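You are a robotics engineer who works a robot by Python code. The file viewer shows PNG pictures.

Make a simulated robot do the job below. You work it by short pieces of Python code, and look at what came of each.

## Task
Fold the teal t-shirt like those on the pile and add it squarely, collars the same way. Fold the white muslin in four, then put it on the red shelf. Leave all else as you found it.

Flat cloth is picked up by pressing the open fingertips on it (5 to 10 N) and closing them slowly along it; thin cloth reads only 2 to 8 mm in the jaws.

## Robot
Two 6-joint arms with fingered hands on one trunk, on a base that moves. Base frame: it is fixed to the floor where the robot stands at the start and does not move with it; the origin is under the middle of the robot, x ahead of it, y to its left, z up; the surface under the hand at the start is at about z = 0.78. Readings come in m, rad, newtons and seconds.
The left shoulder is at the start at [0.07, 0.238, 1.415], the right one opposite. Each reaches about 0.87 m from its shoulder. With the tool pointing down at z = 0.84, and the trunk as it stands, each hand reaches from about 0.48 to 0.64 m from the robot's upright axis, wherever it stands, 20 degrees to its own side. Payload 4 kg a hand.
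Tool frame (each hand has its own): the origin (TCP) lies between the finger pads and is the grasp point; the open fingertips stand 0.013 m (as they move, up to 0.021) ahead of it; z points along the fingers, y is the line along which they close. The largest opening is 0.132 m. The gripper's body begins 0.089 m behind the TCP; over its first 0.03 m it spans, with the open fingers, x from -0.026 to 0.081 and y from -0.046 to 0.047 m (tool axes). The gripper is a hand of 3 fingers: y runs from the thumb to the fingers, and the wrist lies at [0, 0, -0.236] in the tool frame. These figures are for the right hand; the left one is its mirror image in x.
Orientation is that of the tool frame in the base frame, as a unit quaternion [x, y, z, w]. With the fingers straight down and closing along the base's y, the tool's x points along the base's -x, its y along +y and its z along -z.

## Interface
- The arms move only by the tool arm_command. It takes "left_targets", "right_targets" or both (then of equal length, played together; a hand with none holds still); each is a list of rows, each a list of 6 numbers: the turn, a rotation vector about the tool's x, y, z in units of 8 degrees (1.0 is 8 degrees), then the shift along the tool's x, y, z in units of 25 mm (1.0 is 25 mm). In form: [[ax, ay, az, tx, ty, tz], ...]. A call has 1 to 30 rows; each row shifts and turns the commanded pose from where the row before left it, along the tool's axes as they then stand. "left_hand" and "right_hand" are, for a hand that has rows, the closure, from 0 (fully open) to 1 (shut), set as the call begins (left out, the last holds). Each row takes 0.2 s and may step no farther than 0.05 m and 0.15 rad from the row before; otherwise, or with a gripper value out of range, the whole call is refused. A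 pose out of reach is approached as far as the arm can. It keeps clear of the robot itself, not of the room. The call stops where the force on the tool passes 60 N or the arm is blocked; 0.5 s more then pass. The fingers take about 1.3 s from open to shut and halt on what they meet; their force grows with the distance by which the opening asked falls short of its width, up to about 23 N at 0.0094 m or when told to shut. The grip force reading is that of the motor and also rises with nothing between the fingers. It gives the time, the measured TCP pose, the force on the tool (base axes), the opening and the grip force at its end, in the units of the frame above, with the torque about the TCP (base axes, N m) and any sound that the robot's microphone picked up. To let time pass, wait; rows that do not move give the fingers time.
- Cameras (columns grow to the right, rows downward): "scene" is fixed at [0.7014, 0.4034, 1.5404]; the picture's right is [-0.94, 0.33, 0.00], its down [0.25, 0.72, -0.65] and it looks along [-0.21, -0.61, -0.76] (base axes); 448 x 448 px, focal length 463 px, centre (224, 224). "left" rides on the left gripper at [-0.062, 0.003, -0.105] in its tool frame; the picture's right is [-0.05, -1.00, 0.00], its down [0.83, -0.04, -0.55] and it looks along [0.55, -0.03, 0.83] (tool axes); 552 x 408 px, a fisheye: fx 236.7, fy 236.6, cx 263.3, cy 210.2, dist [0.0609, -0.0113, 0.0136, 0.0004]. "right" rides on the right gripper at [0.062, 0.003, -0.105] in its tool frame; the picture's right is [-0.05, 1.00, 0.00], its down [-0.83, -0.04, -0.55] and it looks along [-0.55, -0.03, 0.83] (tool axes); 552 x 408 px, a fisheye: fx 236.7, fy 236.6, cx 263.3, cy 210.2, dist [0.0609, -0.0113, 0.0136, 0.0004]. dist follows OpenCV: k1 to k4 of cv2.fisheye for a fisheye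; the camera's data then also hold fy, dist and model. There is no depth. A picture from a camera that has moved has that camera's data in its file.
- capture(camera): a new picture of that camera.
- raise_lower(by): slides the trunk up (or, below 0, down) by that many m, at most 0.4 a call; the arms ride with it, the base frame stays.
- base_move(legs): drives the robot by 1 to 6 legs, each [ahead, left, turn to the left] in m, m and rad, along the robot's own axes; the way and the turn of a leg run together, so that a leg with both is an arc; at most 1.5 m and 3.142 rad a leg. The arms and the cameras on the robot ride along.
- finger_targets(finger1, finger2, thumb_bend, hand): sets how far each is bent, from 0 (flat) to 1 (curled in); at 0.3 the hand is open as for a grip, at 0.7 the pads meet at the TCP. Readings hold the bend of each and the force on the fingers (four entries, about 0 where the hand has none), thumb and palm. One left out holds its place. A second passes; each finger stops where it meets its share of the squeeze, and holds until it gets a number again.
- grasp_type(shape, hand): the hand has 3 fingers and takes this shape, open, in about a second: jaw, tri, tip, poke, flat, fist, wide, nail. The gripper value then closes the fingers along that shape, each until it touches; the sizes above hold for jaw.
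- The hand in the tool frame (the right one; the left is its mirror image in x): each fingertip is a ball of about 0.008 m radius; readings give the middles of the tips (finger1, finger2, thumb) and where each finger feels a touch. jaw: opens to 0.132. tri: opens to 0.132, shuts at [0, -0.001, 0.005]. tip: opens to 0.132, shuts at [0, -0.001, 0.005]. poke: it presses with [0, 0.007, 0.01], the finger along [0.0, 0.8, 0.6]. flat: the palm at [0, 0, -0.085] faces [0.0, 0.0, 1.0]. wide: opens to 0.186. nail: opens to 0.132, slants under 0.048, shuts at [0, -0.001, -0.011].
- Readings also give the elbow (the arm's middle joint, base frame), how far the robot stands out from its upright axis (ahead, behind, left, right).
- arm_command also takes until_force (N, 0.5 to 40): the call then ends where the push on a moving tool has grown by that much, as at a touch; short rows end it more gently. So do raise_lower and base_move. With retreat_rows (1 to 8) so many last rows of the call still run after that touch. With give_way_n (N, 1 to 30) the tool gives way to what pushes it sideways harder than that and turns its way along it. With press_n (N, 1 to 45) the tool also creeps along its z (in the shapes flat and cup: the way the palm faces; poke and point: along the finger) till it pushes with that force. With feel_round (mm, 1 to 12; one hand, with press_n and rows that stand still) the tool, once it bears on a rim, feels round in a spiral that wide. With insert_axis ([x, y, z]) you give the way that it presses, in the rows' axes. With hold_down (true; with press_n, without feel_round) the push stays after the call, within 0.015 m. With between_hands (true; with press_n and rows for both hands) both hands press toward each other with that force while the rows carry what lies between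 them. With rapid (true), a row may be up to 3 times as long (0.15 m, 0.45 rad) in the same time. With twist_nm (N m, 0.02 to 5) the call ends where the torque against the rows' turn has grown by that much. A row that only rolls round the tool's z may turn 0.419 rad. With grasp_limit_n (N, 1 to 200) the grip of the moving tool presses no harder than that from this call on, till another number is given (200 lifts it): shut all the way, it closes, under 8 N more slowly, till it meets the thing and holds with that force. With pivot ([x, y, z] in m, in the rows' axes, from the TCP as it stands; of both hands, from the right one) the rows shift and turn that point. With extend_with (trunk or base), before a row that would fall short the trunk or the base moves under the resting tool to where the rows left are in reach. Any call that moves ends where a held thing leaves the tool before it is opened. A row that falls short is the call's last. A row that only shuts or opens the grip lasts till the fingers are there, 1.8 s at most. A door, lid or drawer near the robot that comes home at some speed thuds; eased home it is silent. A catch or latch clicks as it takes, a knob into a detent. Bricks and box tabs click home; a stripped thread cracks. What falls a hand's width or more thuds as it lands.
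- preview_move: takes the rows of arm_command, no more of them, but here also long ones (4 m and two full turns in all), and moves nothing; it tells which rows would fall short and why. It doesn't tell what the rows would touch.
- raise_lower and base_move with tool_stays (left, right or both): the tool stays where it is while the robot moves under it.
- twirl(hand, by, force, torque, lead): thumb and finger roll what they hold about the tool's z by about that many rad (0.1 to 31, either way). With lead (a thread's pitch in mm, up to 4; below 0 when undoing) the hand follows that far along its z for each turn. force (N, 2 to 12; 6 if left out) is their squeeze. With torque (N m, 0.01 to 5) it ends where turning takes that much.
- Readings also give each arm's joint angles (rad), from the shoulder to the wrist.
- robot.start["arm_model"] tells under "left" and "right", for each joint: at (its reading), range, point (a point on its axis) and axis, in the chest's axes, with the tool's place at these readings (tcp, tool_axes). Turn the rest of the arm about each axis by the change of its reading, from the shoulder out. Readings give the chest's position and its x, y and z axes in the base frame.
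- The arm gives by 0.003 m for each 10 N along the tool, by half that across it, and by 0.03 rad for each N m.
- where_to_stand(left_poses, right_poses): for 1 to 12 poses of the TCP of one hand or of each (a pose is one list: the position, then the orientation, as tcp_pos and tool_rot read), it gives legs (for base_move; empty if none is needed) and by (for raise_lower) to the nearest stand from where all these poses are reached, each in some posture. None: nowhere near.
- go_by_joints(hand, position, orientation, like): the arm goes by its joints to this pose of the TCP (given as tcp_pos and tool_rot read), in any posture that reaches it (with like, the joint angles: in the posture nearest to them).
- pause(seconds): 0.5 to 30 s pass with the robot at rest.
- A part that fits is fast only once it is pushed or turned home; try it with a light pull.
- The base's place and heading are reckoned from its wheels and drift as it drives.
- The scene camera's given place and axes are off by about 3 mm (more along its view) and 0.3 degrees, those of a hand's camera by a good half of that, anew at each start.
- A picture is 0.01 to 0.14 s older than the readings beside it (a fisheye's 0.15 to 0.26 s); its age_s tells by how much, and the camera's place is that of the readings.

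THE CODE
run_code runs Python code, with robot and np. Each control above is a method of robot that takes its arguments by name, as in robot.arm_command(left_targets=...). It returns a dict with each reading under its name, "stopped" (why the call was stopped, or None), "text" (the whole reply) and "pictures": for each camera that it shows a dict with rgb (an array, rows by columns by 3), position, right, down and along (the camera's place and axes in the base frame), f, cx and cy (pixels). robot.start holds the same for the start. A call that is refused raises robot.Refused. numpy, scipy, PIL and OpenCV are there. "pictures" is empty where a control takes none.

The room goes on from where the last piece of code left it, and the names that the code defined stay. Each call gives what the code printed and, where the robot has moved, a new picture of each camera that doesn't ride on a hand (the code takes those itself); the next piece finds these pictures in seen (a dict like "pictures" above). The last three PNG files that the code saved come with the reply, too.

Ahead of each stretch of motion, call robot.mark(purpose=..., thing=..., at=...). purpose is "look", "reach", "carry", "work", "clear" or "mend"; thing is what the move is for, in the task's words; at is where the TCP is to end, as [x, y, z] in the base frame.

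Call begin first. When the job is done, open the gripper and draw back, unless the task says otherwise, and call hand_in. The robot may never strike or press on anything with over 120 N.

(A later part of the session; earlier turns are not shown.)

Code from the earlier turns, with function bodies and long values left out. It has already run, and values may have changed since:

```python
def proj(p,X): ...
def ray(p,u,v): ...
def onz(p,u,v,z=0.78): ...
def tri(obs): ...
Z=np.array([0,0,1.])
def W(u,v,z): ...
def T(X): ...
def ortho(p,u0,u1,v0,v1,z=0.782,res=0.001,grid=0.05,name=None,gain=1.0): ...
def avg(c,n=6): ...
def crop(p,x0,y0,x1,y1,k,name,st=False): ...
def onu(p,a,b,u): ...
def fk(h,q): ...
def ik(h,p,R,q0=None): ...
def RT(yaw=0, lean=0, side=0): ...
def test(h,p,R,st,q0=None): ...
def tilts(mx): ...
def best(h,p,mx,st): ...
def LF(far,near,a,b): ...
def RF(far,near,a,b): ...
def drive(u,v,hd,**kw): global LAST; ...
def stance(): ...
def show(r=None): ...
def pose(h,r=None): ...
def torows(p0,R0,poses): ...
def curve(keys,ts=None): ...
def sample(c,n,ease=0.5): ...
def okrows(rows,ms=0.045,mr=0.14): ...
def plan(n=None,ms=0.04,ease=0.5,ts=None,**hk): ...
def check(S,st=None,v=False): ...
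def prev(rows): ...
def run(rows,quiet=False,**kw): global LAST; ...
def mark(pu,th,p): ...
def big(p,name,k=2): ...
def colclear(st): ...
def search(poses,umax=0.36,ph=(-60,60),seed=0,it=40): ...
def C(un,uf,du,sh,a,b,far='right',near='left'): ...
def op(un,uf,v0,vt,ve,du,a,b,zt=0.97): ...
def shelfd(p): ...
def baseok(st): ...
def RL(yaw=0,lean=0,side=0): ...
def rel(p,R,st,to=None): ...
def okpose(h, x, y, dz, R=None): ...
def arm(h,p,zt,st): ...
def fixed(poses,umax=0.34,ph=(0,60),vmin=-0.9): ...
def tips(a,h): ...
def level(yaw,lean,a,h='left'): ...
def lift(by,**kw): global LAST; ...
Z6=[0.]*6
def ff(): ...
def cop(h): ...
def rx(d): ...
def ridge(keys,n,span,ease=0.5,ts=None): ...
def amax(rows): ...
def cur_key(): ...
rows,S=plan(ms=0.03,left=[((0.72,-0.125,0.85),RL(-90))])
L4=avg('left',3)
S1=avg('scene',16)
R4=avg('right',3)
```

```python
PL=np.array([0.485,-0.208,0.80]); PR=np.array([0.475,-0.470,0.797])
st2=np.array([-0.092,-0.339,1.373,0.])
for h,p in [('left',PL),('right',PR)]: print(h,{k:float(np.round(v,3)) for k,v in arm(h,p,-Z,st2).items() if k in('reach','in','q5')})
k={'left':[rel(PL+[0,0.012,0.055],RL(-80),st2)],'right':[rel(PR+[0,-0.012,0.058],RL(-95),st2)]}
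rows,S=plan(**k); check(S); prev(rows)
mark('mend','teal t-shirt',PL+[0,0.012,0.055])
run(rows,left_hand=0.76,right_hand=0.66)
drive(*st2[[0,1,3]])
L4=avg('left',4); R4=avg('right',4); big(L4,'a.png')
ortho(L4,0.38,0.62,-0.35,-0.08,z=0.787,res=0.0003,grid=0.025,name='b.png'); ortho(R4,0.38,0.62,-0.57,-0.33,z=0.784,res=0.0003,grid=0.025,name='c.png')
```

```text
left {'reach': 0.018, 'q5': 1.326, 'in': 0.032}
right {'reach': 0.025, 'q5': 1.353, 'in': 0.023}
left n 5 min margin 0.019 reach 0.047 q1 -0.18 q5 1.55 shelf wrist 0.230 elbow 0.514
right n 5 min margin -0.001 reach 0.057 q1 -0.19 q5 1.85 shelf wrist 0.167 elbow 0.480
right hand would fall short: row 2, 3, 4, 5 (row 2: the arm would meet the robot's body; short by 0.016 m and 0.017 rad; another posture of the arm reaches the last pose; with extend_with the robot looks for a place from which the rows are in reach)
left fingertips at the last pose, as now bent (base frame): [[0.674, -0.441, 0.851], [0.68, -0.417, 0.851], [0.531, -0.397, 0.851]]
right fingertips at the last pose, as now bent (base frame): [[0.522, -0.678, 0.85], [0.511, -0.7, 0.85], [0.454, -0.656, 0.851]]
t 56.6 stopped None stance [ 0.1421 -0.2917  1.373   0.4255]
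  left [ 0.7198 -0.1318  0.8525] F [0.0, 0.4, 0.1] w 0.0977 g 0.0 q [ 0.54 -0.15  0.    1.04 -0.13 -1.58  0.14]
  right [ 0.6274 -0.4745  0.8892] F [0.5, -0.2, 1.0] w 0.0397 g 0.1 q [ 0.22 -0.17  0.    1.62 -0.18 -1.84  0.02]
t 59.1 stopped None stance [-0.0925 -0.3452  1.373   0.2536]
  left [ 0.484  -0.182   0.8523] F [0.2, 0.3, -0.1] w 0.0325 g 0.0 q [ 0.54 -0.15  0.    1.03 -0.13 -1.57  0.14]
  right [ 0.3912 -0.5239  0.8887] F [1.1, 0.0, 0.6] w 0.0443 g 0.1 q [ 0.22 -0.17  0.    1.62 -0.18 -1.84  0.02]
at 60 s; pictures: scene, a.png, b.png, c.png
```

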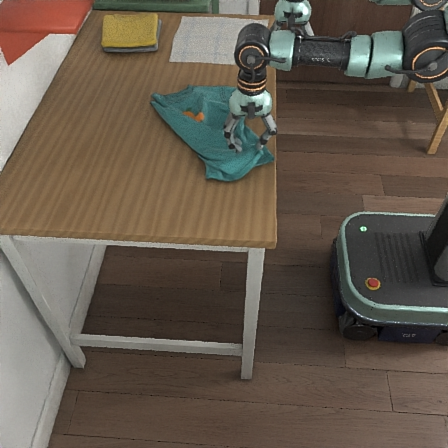

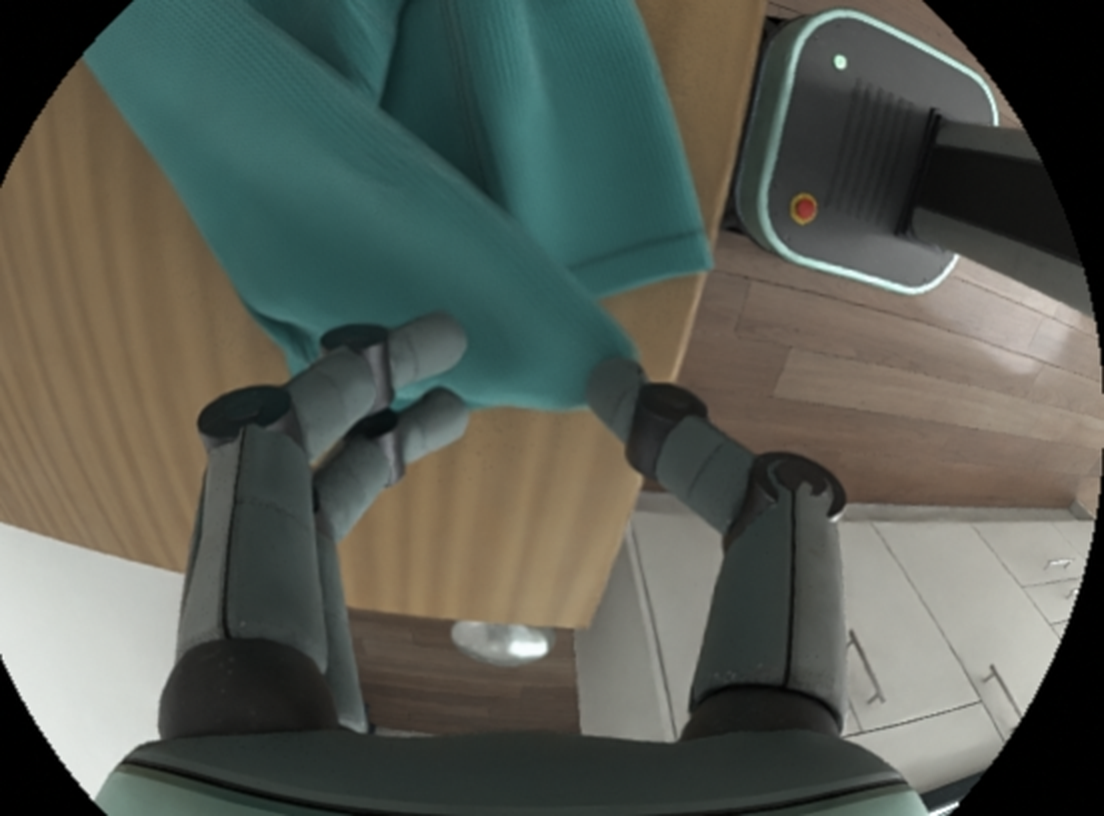

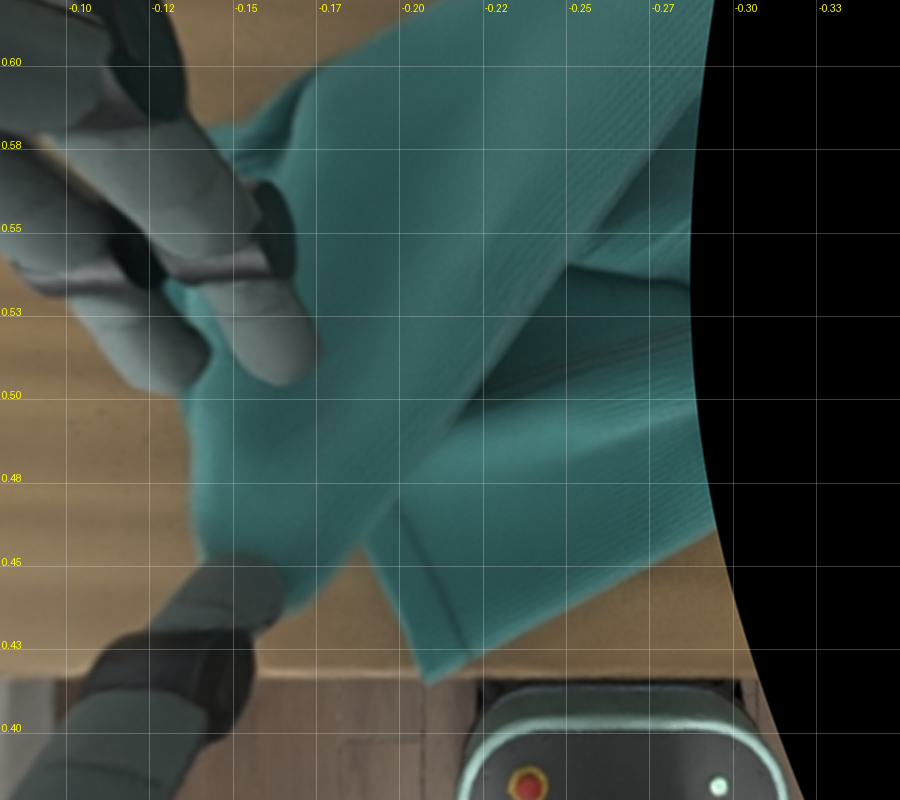

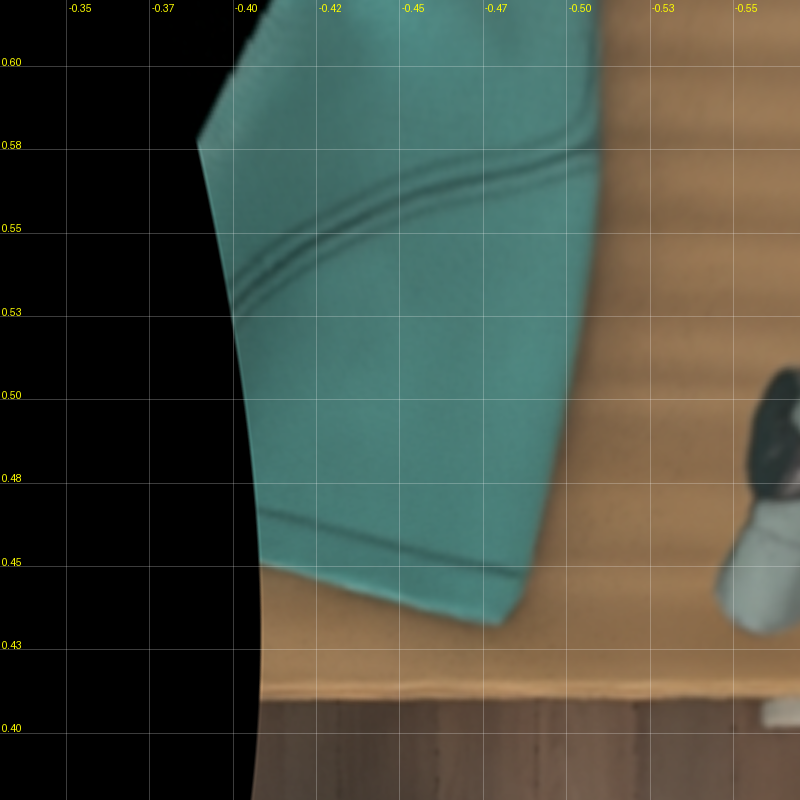

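```python
def go(rows,**kw):
    t=robot.preview_move(**{h+'_targets':r[:30] for h,r in rows.items()})['text']
    assert t.startswith('every'),t[:500]
    return run(rows,**kw)
mark('mend','teal t-shirt',(0.66,-0.14,0.83))
drive(0.085,-0.335,0)
Rp=RL(-190,0,-7)
print('tips z rel',(tips(0.02,'left')@Rp.T).round(4))
rows,S=plan(ms=0.02,left=[((0.668,-0.15,0.845),RL(-150,0,-3)),((0.655,-0.125,0.825),Rp)]); check(S)
go(rows,left_hand=0.8)
L4=avg('left',3); big(L4,'a.png'); S1=avg('scene',6); crop(S1,110,60,300,210,6,'c.png')
```

```text
t 61.7 stopped None stance [ 0.0856 -0.3407  1.373   0.2536]
  left [ 0.6629 -0.1747  0.8518] F [0.4, 0.7, 0.1] w 0.0329 g 0.0 q [ 0.54 -0.15  0.    1.03 -0.13 -1.57  0.14]
  right [ 0.5695 -0.5168  0.8884] F [0.9, -0.6, 1.0] w 0.0443 g 0.0 q [ 0.22 -0.17  0.    1.62 -0.18 -1.84  0.02]
tips z rel [[-0.0152 -0.0169 -0.0074]
 [ 0.0085 -0.021  -0.0074]
 [ 0.0037  0.021  -0.0014]]
left n 17 min margin 0.029 reach 0.037 q1 -0.14 q5 1.55 shelf wrist 0.249 elbow 0.544
t 65.7 stopped None stance [ 0.0857 -0.3407  1.373   0.2536]
  left [ 0.6539 -0.1248  0.8253] F [0.3, 0.3, 0.2] w 0.0264 g 0.1 q [ 0.5  -0.11  0.    1.01 -0.21 -1.5  -1.68]
  right [ 0.5682 -0.5166  0.8888] F [1.2, -0.6, 0.7] w 0.0443 g 0.0 q [ 0.22 -0.17  0.    1.62 -0.18 -1.84  0.02]
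at 66 s; pictures: scene, a.png, c.png
```

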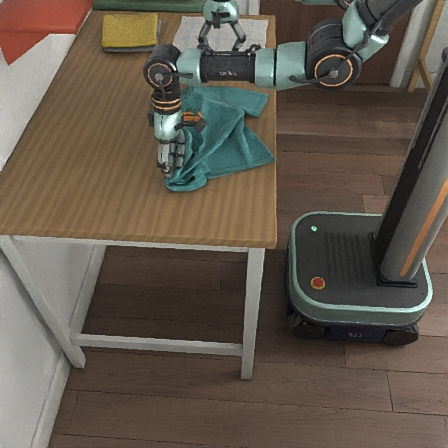

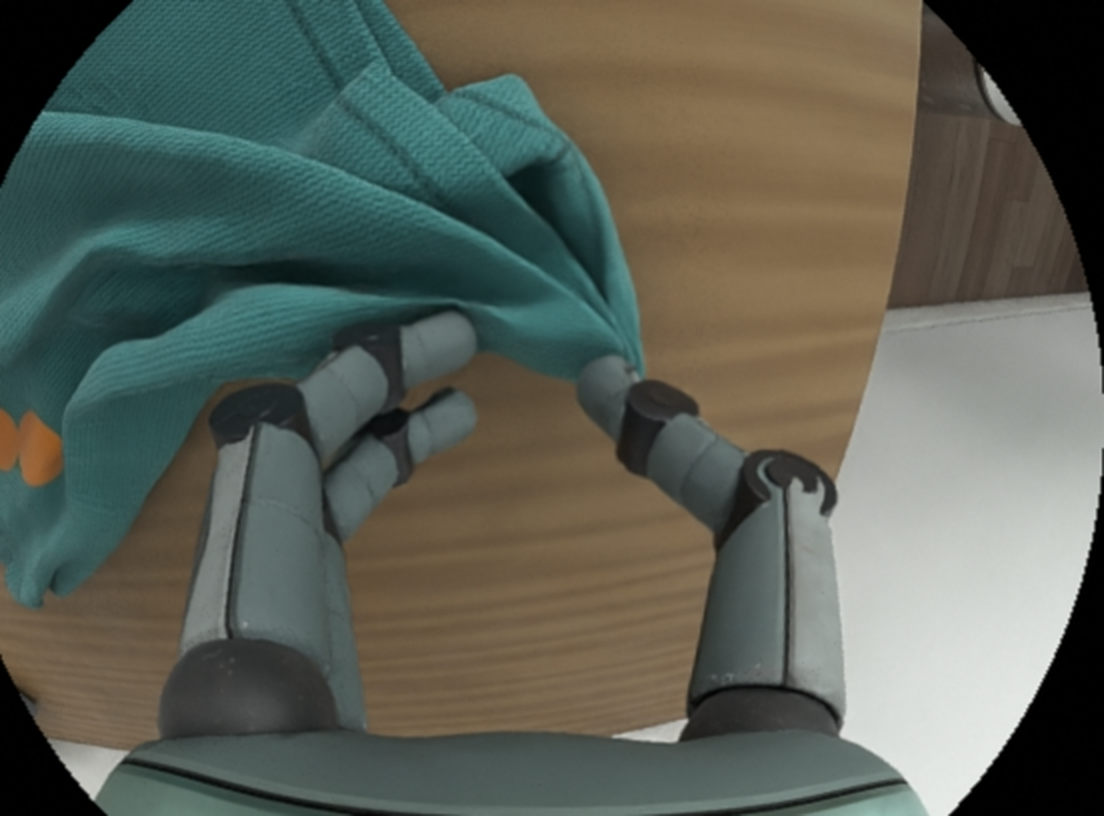

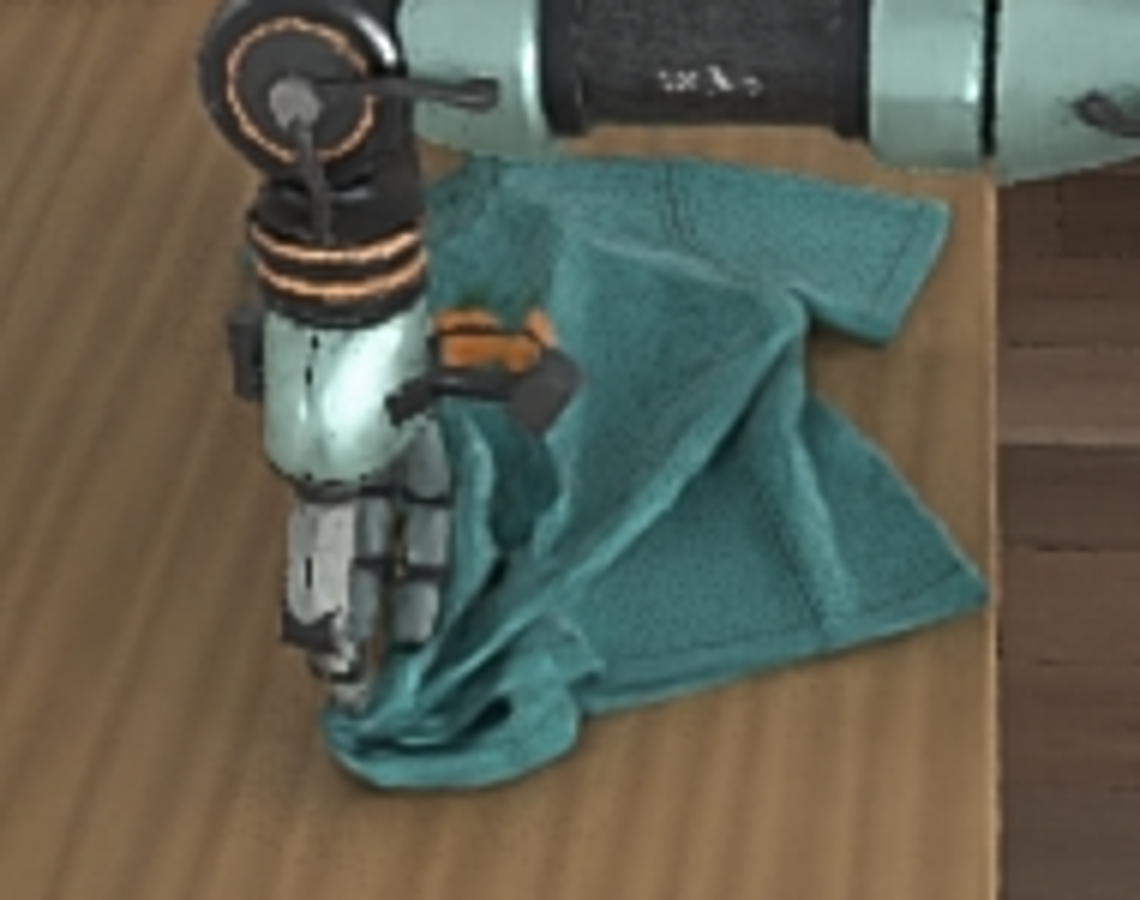

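```python
Rp=RL(-226,0,-12)
rows,S=plan(ms=0.02,left=[((0.644,-0.116,0.812),Rp)]); check(S)
mark('mend','teal t-shirt',(0.644,-0.116,0.80))
go(rows)
run({'left':[Z6]*5},press_n=12); ff(); print(cop('left'))
L4=avg('left',2); big(L4,'a.png')
```

```text
left n 6 min margin 0.030 reach 0.051 q1 -0.11 q5 1.48 shelf wrist 0.276 elbow 0.570
t 67.4 stopped None stance [ 0.0857 -0.3407  1.373   0.2536]
  left [ 0.6442 -0.1158  0.8126] F [0.2, 0.2, 0.3] w 0.0264 g 0.0 q [ 0.35 -0.12  0.    1.19 -0.26 -1.39 -2.32]
  right [ 0.5683 -0.5168  0.8887] F [0.7, -0.4, 0.6] w 0.0443 g 0.0 q [ 0.22 -0.17  0.    1.62 -0.18 -1.84  0.02]
t 69.0 stopped None stance [ 0.0856 -0.3407  1.3731  0.2536]
  left [ 0.6461 -0.115   0.8008] F [-1.7, 0.5, 9.0] w 0.027 g 0.1 q [ 0.37 -0.11  0.    1.12 -0.26 -1.35 -2.3 ]
  right [ 0.5676 -0.5172  0.8889] F [0.9, -0.5, 0.9] w 0.0443 g 0.2 q [ 0.22 -0.17  0.    1.62 -0.18 -1.83  0.02]
  left fingers [0.0, 0.0, 0.1, 0.0, 0.0, 0.0] tips [[-0.0116, 0.0187, 0.0039], [0.0119, 0.0207, 0.0046], [0.0001, -0.0227, 0.0042]] tipz [0.793  0.7919 0.8015]
  right fingers [0.0, 0.0, 0.0, 0.0, 0.0, 0.1] tips [[0.0118, 0.0296, 0.0051], [-0.0116, 0.0304, 0.0046], [-0.0002, -0.0314, 0.0038]] tipz [0.8838 0.8844 0.885 ]
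[ 0.002   0.0331 -0.0022]
at 69 s; pictures: scene, a.png
```

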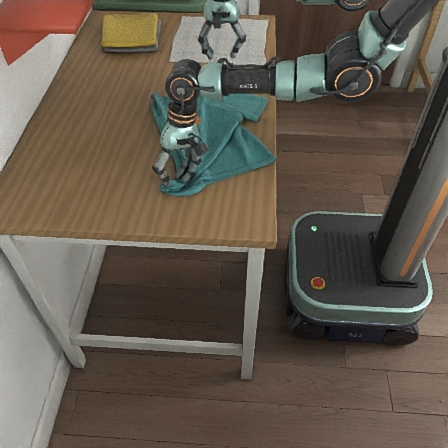

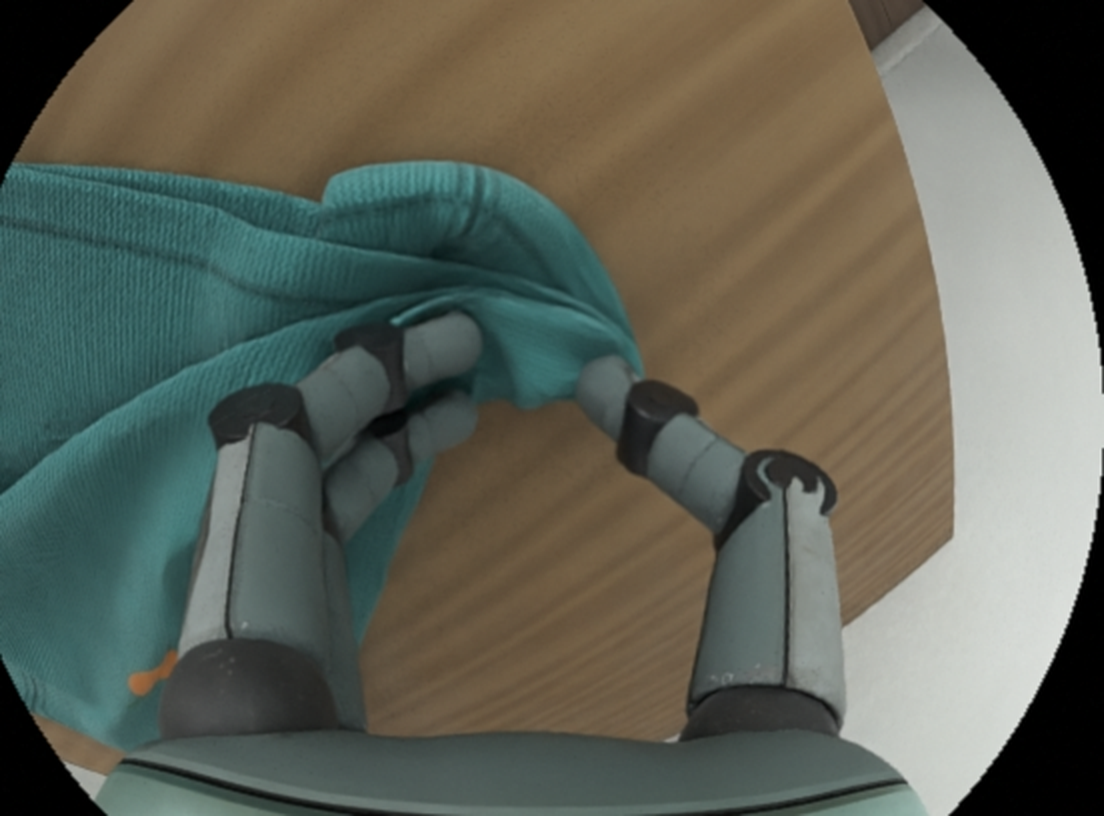

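```python
LAST=robot.finger_targets(hand='left',thumb_bend=0.3); show(); ff()
L4=avg('left',2); big(L4,'a.png'); S1=avg('scene',6); crop(S1,120,110,260,220,7,'c.png')
```

```text
t 70.6 stopped None stance [ 0.0857 -0.3407  1.373   0.2536]
  left [ 0.6465 -0.115   0.7996] F [-1.4, -0.2, 5.9] w 0.04 g 0.0 q [ 0.37 -0.11  0.    1.12 -0.26 -1.34 -2.3 ]
  right [ 0.5679 -0.5172  0.889 ] F [0.9, -0.5, 0.9] w 0.0443 g 0.0 q [ 0.22 -0.17  0.    1.62 -0.18 -1.83  0.02]
  left fingers [0.1, 0.0, 0.0, 0.0, 0.0, 0.1] tips [[-0.0122, 0.0139, 0.0039], [0.0116, 0.0202, 0.0046], [0.0001, -0.0394, 0.0073]] tipz [0.7928 0.7908 0.8009]
  right fingers [0.0, 0.0, 0.1, 0.0, 0.1, 0.0] tips [[0.0118, 0.0296, 0.0051], [-0.0116, 0.0304, 0.0046], [-0.0002, -0.0314, 0.0038]] tipz [0.8839 0.8845 0.8851]
at 72 s; pictures: scene, a.png, c.png
```

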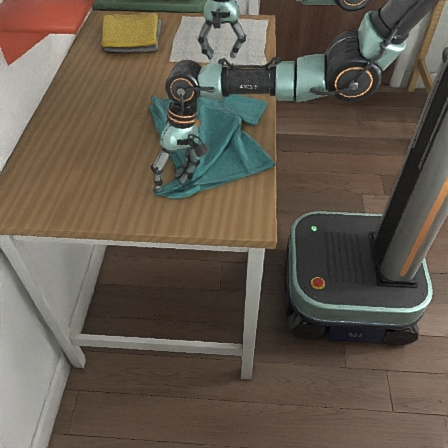

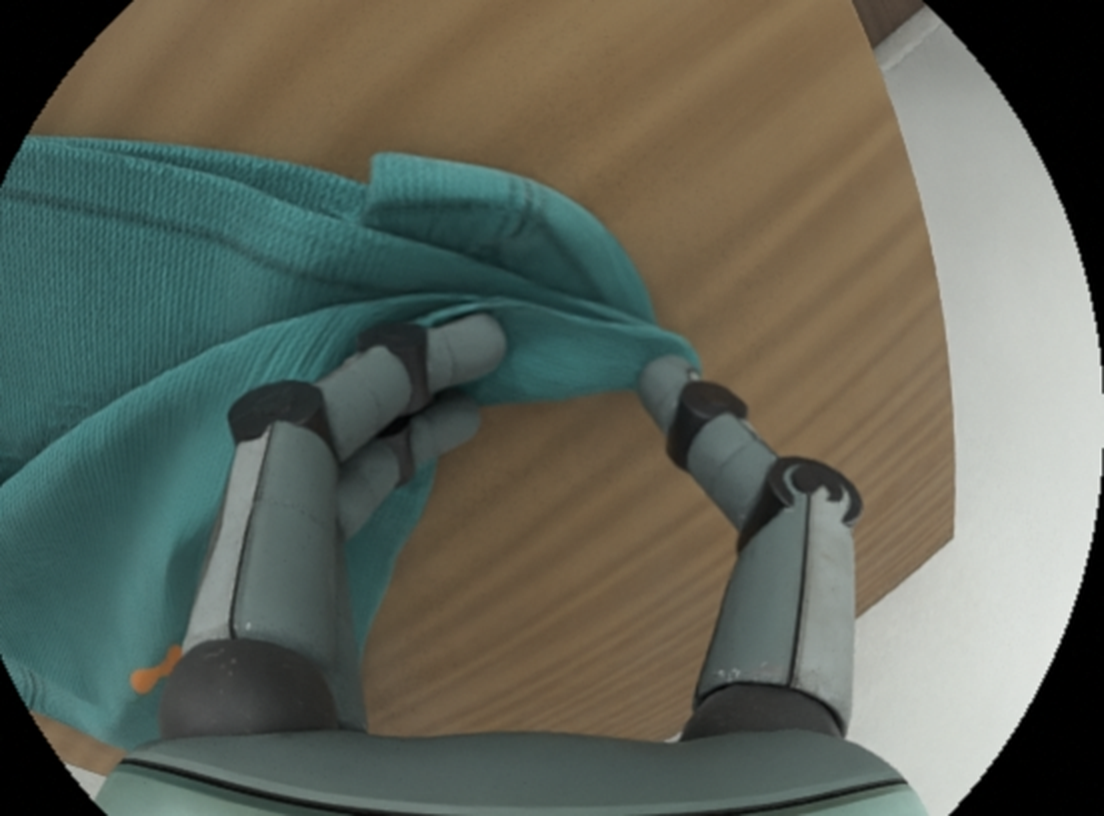

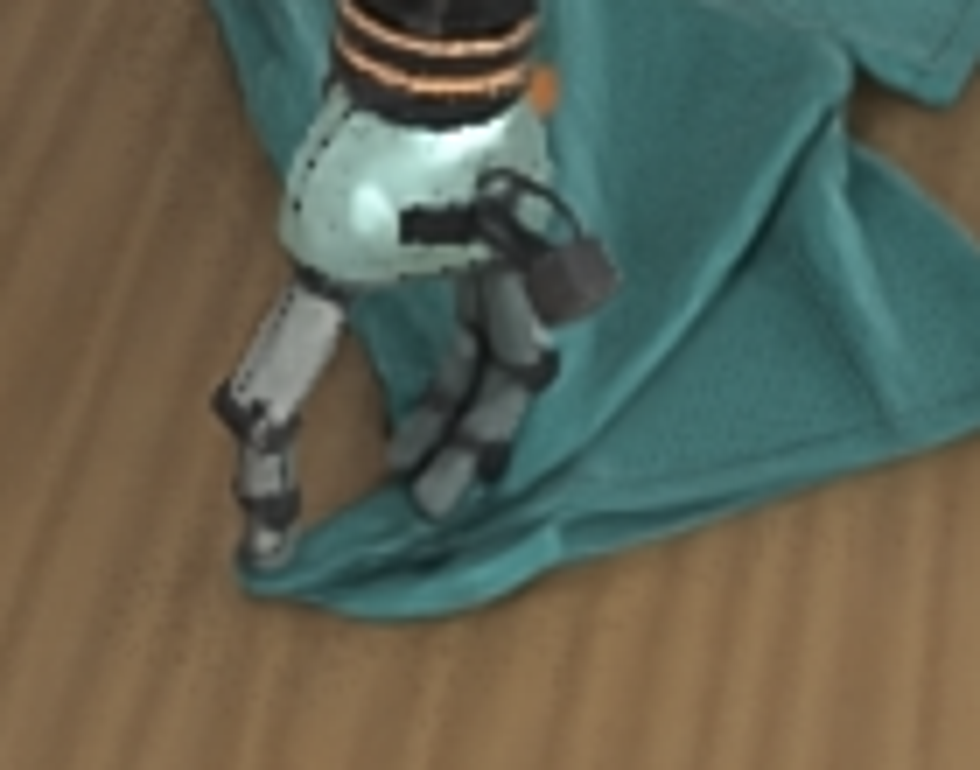

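```python
print(LAST['text'])
L4=avg('left',10); crop(L4,270,140,400,250,9,'a.png',True)
S1=avg('scene',25); crop(S1,140,170,190,210,20,'b.png',True)
```

```text
clock: 70.6
left_tcp_pos: [0.5502, -0.3585, 0.7996]
left_tool_rot: [0.82, -0.562, 0.061, -0.088]
left_force: [-1.4, -0.2, 5.9]
left_mean force: [-1.82, 0.1, 7.71]
left_moment: [-0.14, 0.18, 0.03]
left_width: 0.04
left_grip_force: 0.0
left_shape: fingers
left_bend: [0.67, 0.63, 0.45]
left_finger forces: [0.1, 0.0, 0.0, 0.0, 0.0, 0.1]
left_fingertips: [[-0.0122, 0.0139, 0.0039], [0.0116, 0.0202, 0.0046], [0.0001, -0.0394, 0.0073]]
left_joint angles: [0.368, -0.106, 0.0, 1.121, -0.258, -1.342, -2.302]
left_elbow: [0.221, -0.238, 1.087]
right_tcp_pos: [0.3207, -0.698, 0.889]
right_tool_rot: [0.842, 0.54, -0.001, 0.002]
right_force: [0.9, -0.5, 0.9]
right_mean force: [0.99, -0.41, 0.87]
right_moment: [0.09, 0.14, 0.04]
right_width: 0.0443
right_grip_force: 0.0
right_shape: jaw
right_bend: [0.56, 0.57, 0.57]
right_finger forces: [0.0, 0.0, 0.1, 0.0, 0.1, 0.0]
right_fingertips: [[0.0118, 0.0296, 0.0051], [-0.0116, 0.0304, 0.0046], [-0.0002, -0.0314, 0.0038]]
right_joint angles: [0.22, -0.171, 0.0, 1.62, -0.178, -1.834, 0.021]
right_elbow: [0.031, -0.577, 1.072]
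trunk travel left (down, up): [-0.819, 0.121]
robot x, y, heading: [-0.0542, -0.3471, -0.397]
stands out: [0.61, 0.27, 0.3, 0.3]
chest position: [-0.0515, -0.3448, 1.373]
chest axes: [[0.9218, -0.3877, -0.0016], [0.3877, 0.9218, 0.0005], [0.0013, -0.001, 1.0]]
at 72 s; pictures: a.png, b.png
```

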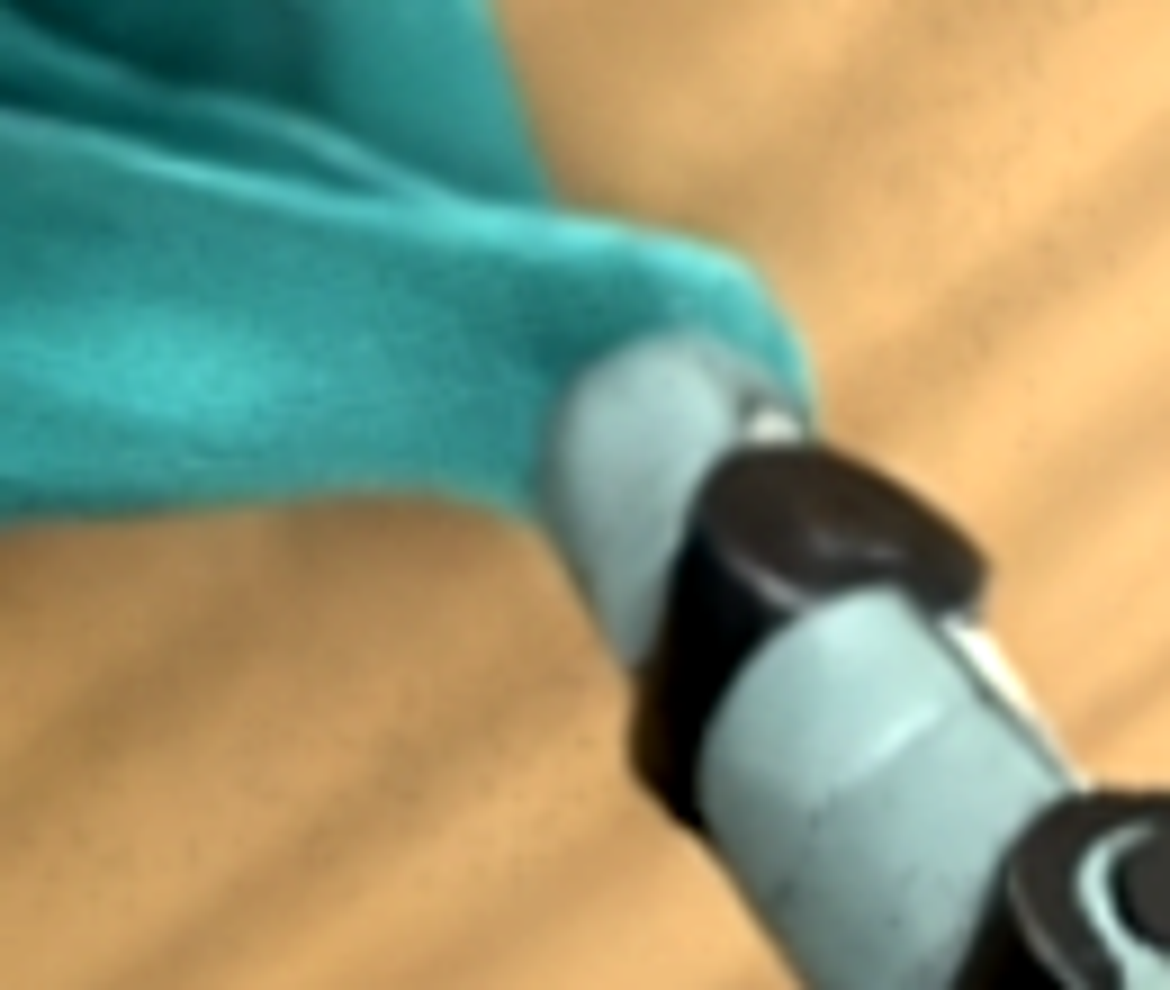

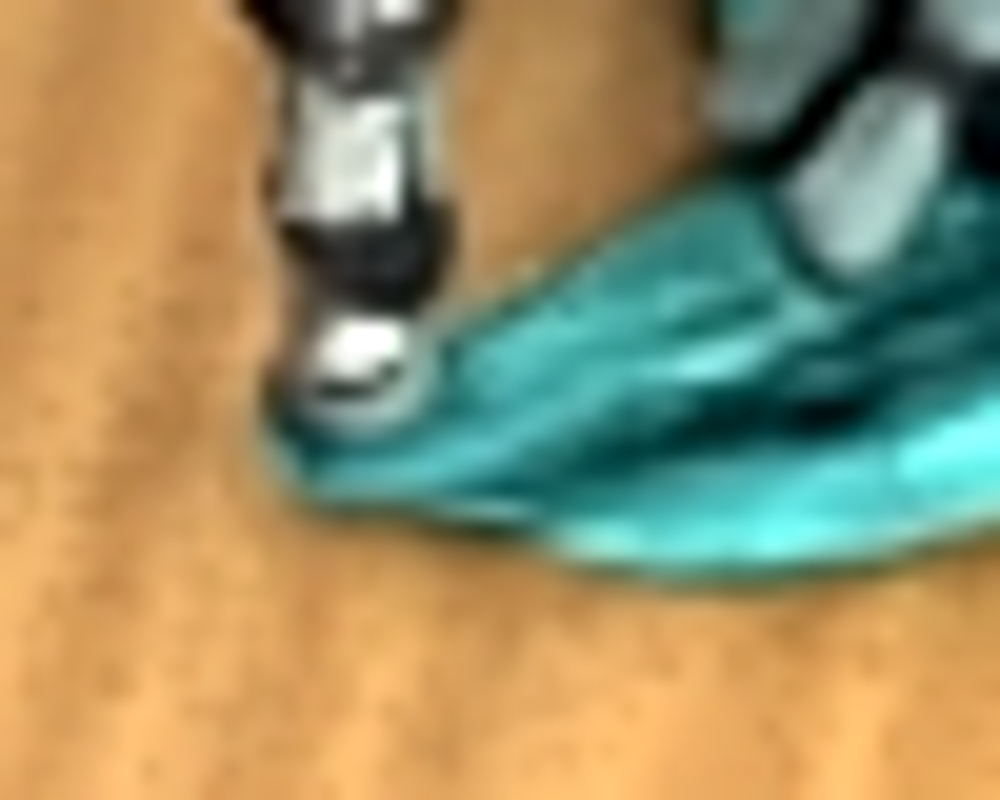

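```python
st3=np.array([0.10,-0.075,1.373,0.])
PIN=np.array([0.63,-0.225,0.795]); HK=np.array([0.632,-0.095,0.86]); RH=RL(-180,0,55)
for h,p,R in [('left',HK,RH),('left',HK-0.06*RH[:,2],RH),('right',PIN,RL()),('right',PIN+[0,-0.01,0.07],RL())]: print(h,{k:float(np.round(v,3)) for k,v in arm(h,p,R[:,2],st3).items() if k in('reach','in','q5')}, test(h,p,R,st3,list(LAST[h+'_joint angles']))[:2])
pl,Rl=pose('left')
k={'left':[(pl+[0,0.005,0.025],RL(-215,0,5)),(HK,RH)],'right':[rel(PIN+[0,-0.04,0.085],RL(-50),st3),rel(PIN+[0,-0.02,0.075],RL(),st3)]}
rows,S=plan(ts=[0,0.35,1],**k); check(S); prev(rows)
```

```text
left {'reach': 0.036, 'q5': 1.366, 'in': 0.037} (array([ 0.4546, -0.1194,  0.    ,  0.8649,  0.8745, -1.3669, -1.7288]), np.float64(4.609312711173198e-09))
left {'reach': 0.061, 'q5': 1.501, 'in': 0.07} (array([ 0.4035, -0.0323,  0.    ,  1.0666,  0.9323, -1.5015, -1.6425]), np.float64(4.3200705106737935e-11))
right {'reach': 0.056, 'q5': 1.455, 'in': 0.003} (array([ 0.412 , -0.1715,  0.    ,  1.0357, -0.1569, -1.4568, -1.4833]), np.float64(2.544250829536396e-10))
right {'reach': 0.096, 'q5': 1.69, 'in': -0.003} (array([ 0.3849, -0.1772,  0.    ,  1.3   , -0.1642, -1.691 , -1.5233]), np.float64(3.623660750749328e-10))
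left n 17 min margin -0.012 reach -0.004 q1 -0.09 q5 1.57 shelf wrist 0.299 elbow 0.568
right n 17 min margin 0.003 reach 0.100 q1 -0.16 q5 1.82 shelf wrist 0.262 elbow 0.572
every row is in reach
left fingertips at the last pose, as now bent (base frame): [[0.53, -0.337, 0.865], [0.55, -0.351, 0.869], [0.552, -0.315, 0.813]]
right fingertips at the last pose, as now bent (base frame): [[0.37, -0.676, 0.865], [0.392, -0.685, 0.865], [0.358, -0.737, 0.866]]
at 72 s; pictures: scene
```

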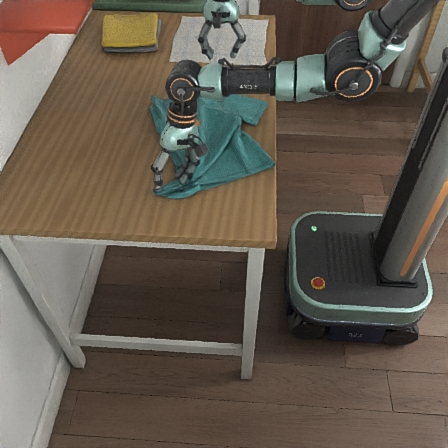

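```python
st3=np.array([0.10,-0.068,1.373,0.])
k={'left':[(pl+[0,0.005,0.025],RL(-215,0,5)),(HK,RL(-180,0,50))],'right':[rel(PIN+[0,-0.04,0.085],RL(-50),st3),rel(PIN+[0,-0.02,0.075],RL(),st3)]}
rows,S=plan(ts=[0,0.35,1],**k); check(S)
mark('mend','teal t-shirt',HK)
go(rows,left_hand=0.85)
LAST=robot.grasp_type(hand='right',shape='fist'); print(LAST['right_fingertips'],LAST['right_bend'])
drive(*st3[[0,1,3]],tool_stays='left')
L4=avg('left',2); big(L4,'a.png'); R4=avg('right',2); big(R4,'b.png'); S1=avg('scene',6); crop(S1,100,60,300,240,5,'c.png')
```

```text
left n 17 min margin 0.001 reach 0.009 q1 -0.09 q5 1.58 shelf wrist 0.300 elbow 0.569
right n 17 min margin 0.004 reach 0.101 q1 -0.16 q5 1.82 shelf wrist 0.262 elbow 0.572
t 76.0 stopped None stance [ 0.0857 -0.3407  1.373   0.2536]
  left [ 0.6325 -0.0923  0.8558] F [0.3, 0.2, 0.2] w 0.0195 g 0.1 q [ 0.62  0.31  0.    0.58  1.09 -1.56 -2.  ]
  right [ 0.6173 -0.5142  0.8704] F [-0.2, 0.4, 0.0] w 0.0443 g 0.1 q [ 0.37 -0.14  0.    1.35 -0.13 -1.73 -1.54]
[[0.0124, -0.0345, -0.0754], [-0.012, -0.0333, -0.0751], [0.0002, 0.0079, -0.0044]] [1.0, 1.0, 0.89]
t 83.5 stopped None stance [ 0.101  -0.0603  1.373   0.3682]
  left [ 0.6315 -0.0903  0.8561] F [0.2, 0.6, 0.0] w 0.0195 g 0.1 q [ 0.42 -0.16  0.    0.96  0.73 -1.38 -1.65]
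  right [ 0.632  -0.2415  0.8701] F [0.0, 0.4, 0.2] w 0.0 g 0.0 q [ 0.37 -0.14  0.    1.35 -0.13 -1.73 -1.54]
at 84 s; pictures: scene, a.png, b.png, c.png
```

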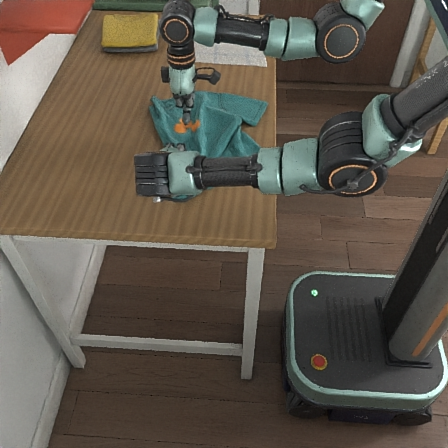

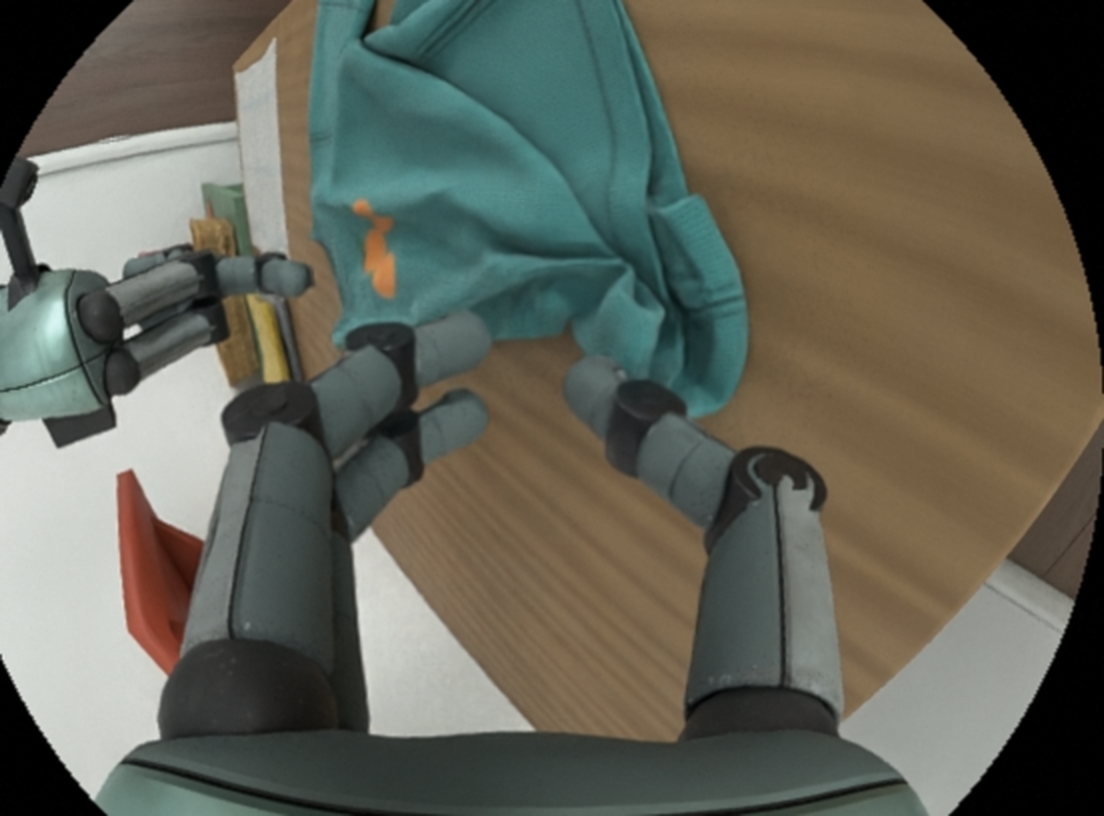

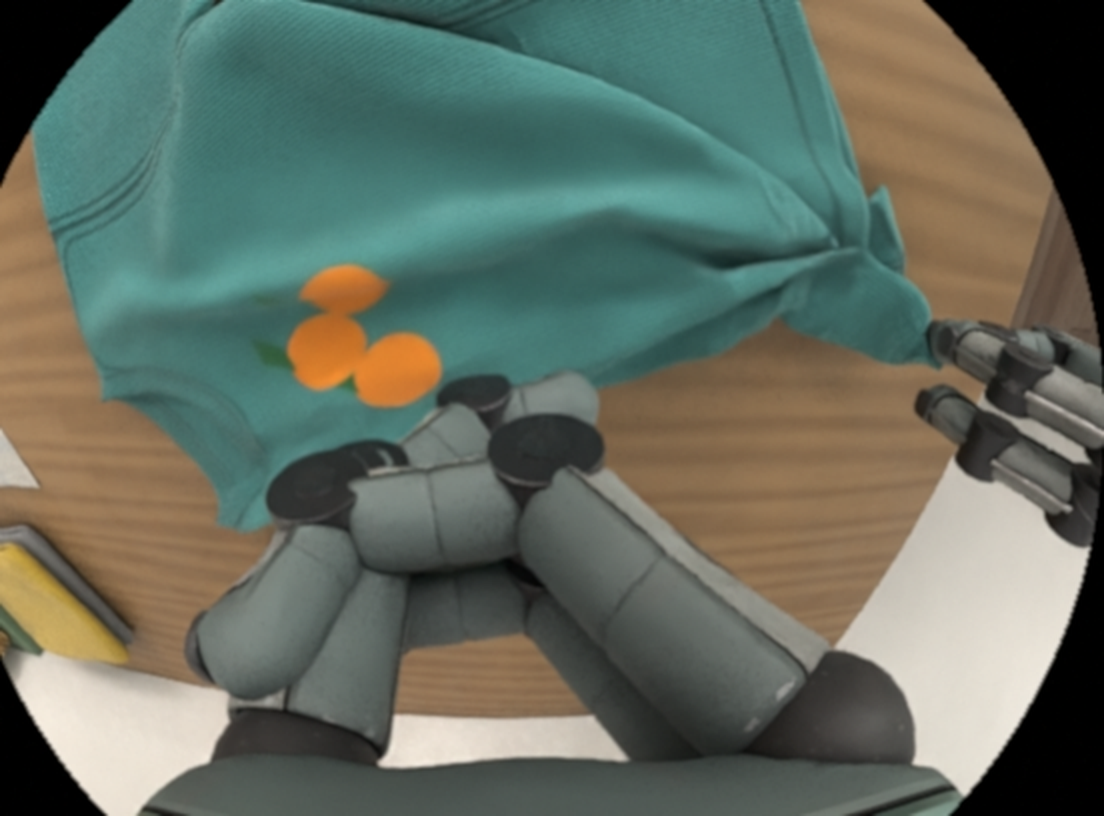

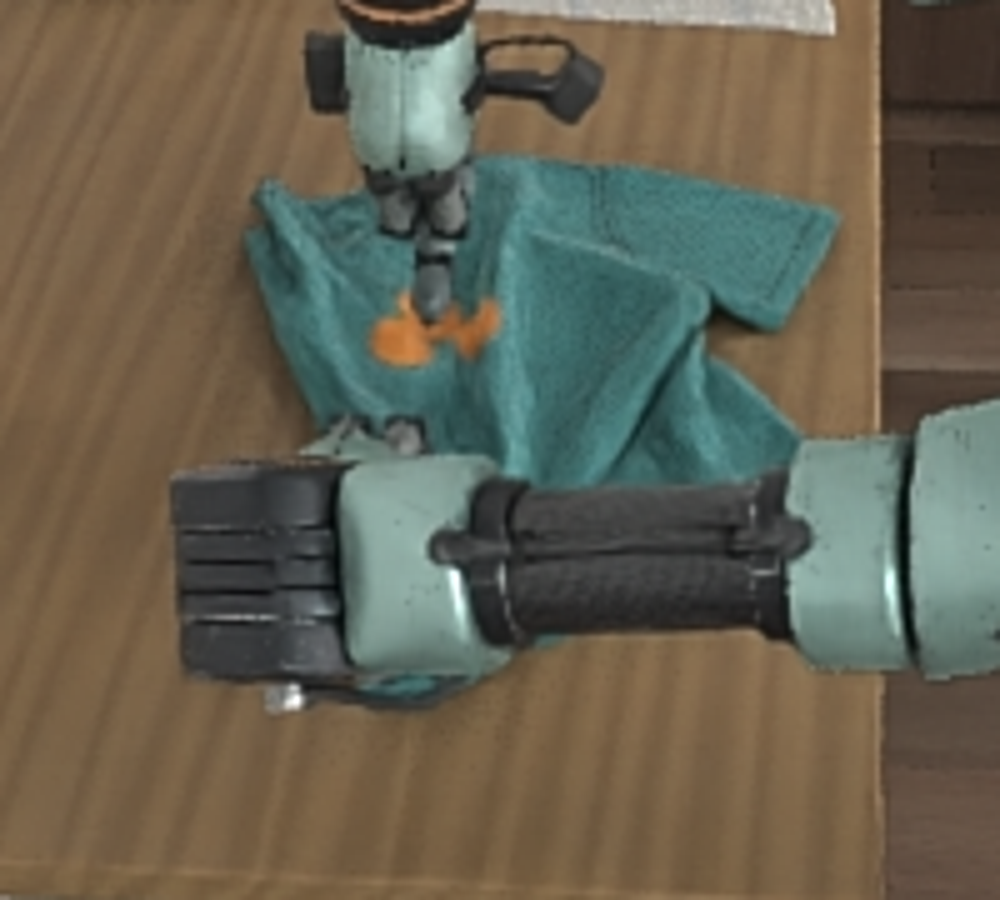

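```python
ortho(R4,0.48,0.78,-0.42,-0.05,z=0.79,res=0.0005,name='b.png')
LAST=robot.grasp_type(hand='right',shape='jaw')
rows,S=plan(ms=0.025,right=[((0.615,-0.272,0.808),RL())]); check(S)
mark('mend','teal t-shirt',(0.615,-0.272,0.797))
go(rows,right_hand=0)
run({'right':[Z6]*5},press_n=20,hold_down=True); ff(); print(cop('right'))
R4=avg('right',2); big(R4,'a.png')
```

```text
right n 4 min margin 0.027 reach 0.084 q1 -0.11 q5 1.69 shelf wrist 0.254 elbow 0.563
t 86.7 stopped None stance [ 0.1009 -0.0605  1.373   0.3682]
  left [ 0.6312 -0.0906  0.8564] F [0.0, 0.2, 0.0] w 0.0195 g 0.0 q [ 0.42 -0.16  0.    0.96  0.73 -1.38 -1.65]
  right [ 0.6157 -0.2714  0.8081] F [0.0, 1.0, 2.1] w 0.058 g 0.1 q [ 0.32 -0.06  0.    1.24 -0.06 -1.56 -1.55]
t 88.2 stopped None stance [ 0.1009 -0.0605  1.3731  0.3682]
  left [ 0.63   -0.0901  0.8569] F [0.1, 1.0, 0.1] w 0.0195 g 0.0 q [ 0.43 -0.16  0.    0.95  0.73 -1.38 -1.66]
  right [ 0.6164 -0.2733  0.8053] F [-4.1, -0.1, 19.0] w 0.058 g 0.2 q [ 0.33 -0.07  0.    1.22 -0.09 -1.54 -1.53]
  left fingers [0.1, 0.0, 0.0, 0.1, 0.0, 0.0] tips [[-0.0112, 0.0178, 0.0045], [0.012, 0.0184, 0.0044], [0.0003, -0.0197, 0.0038]] tipz [0.8676 0.8681 0.8394]
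  right fingers [0.1, 0.1, 0.0, 0.0, 0.1, 0.1] tips [[0.0117, -0.0461, -0.0296], [-0.0117, -0.046, -0.0292], [0.0, -0.0315, 0.0139]] tipz [0.8361 0.8357 0.7922]
[ 0.0044 -0.0405  0.0056]
at 89 s; pictures: scene, b.png, a.png
```

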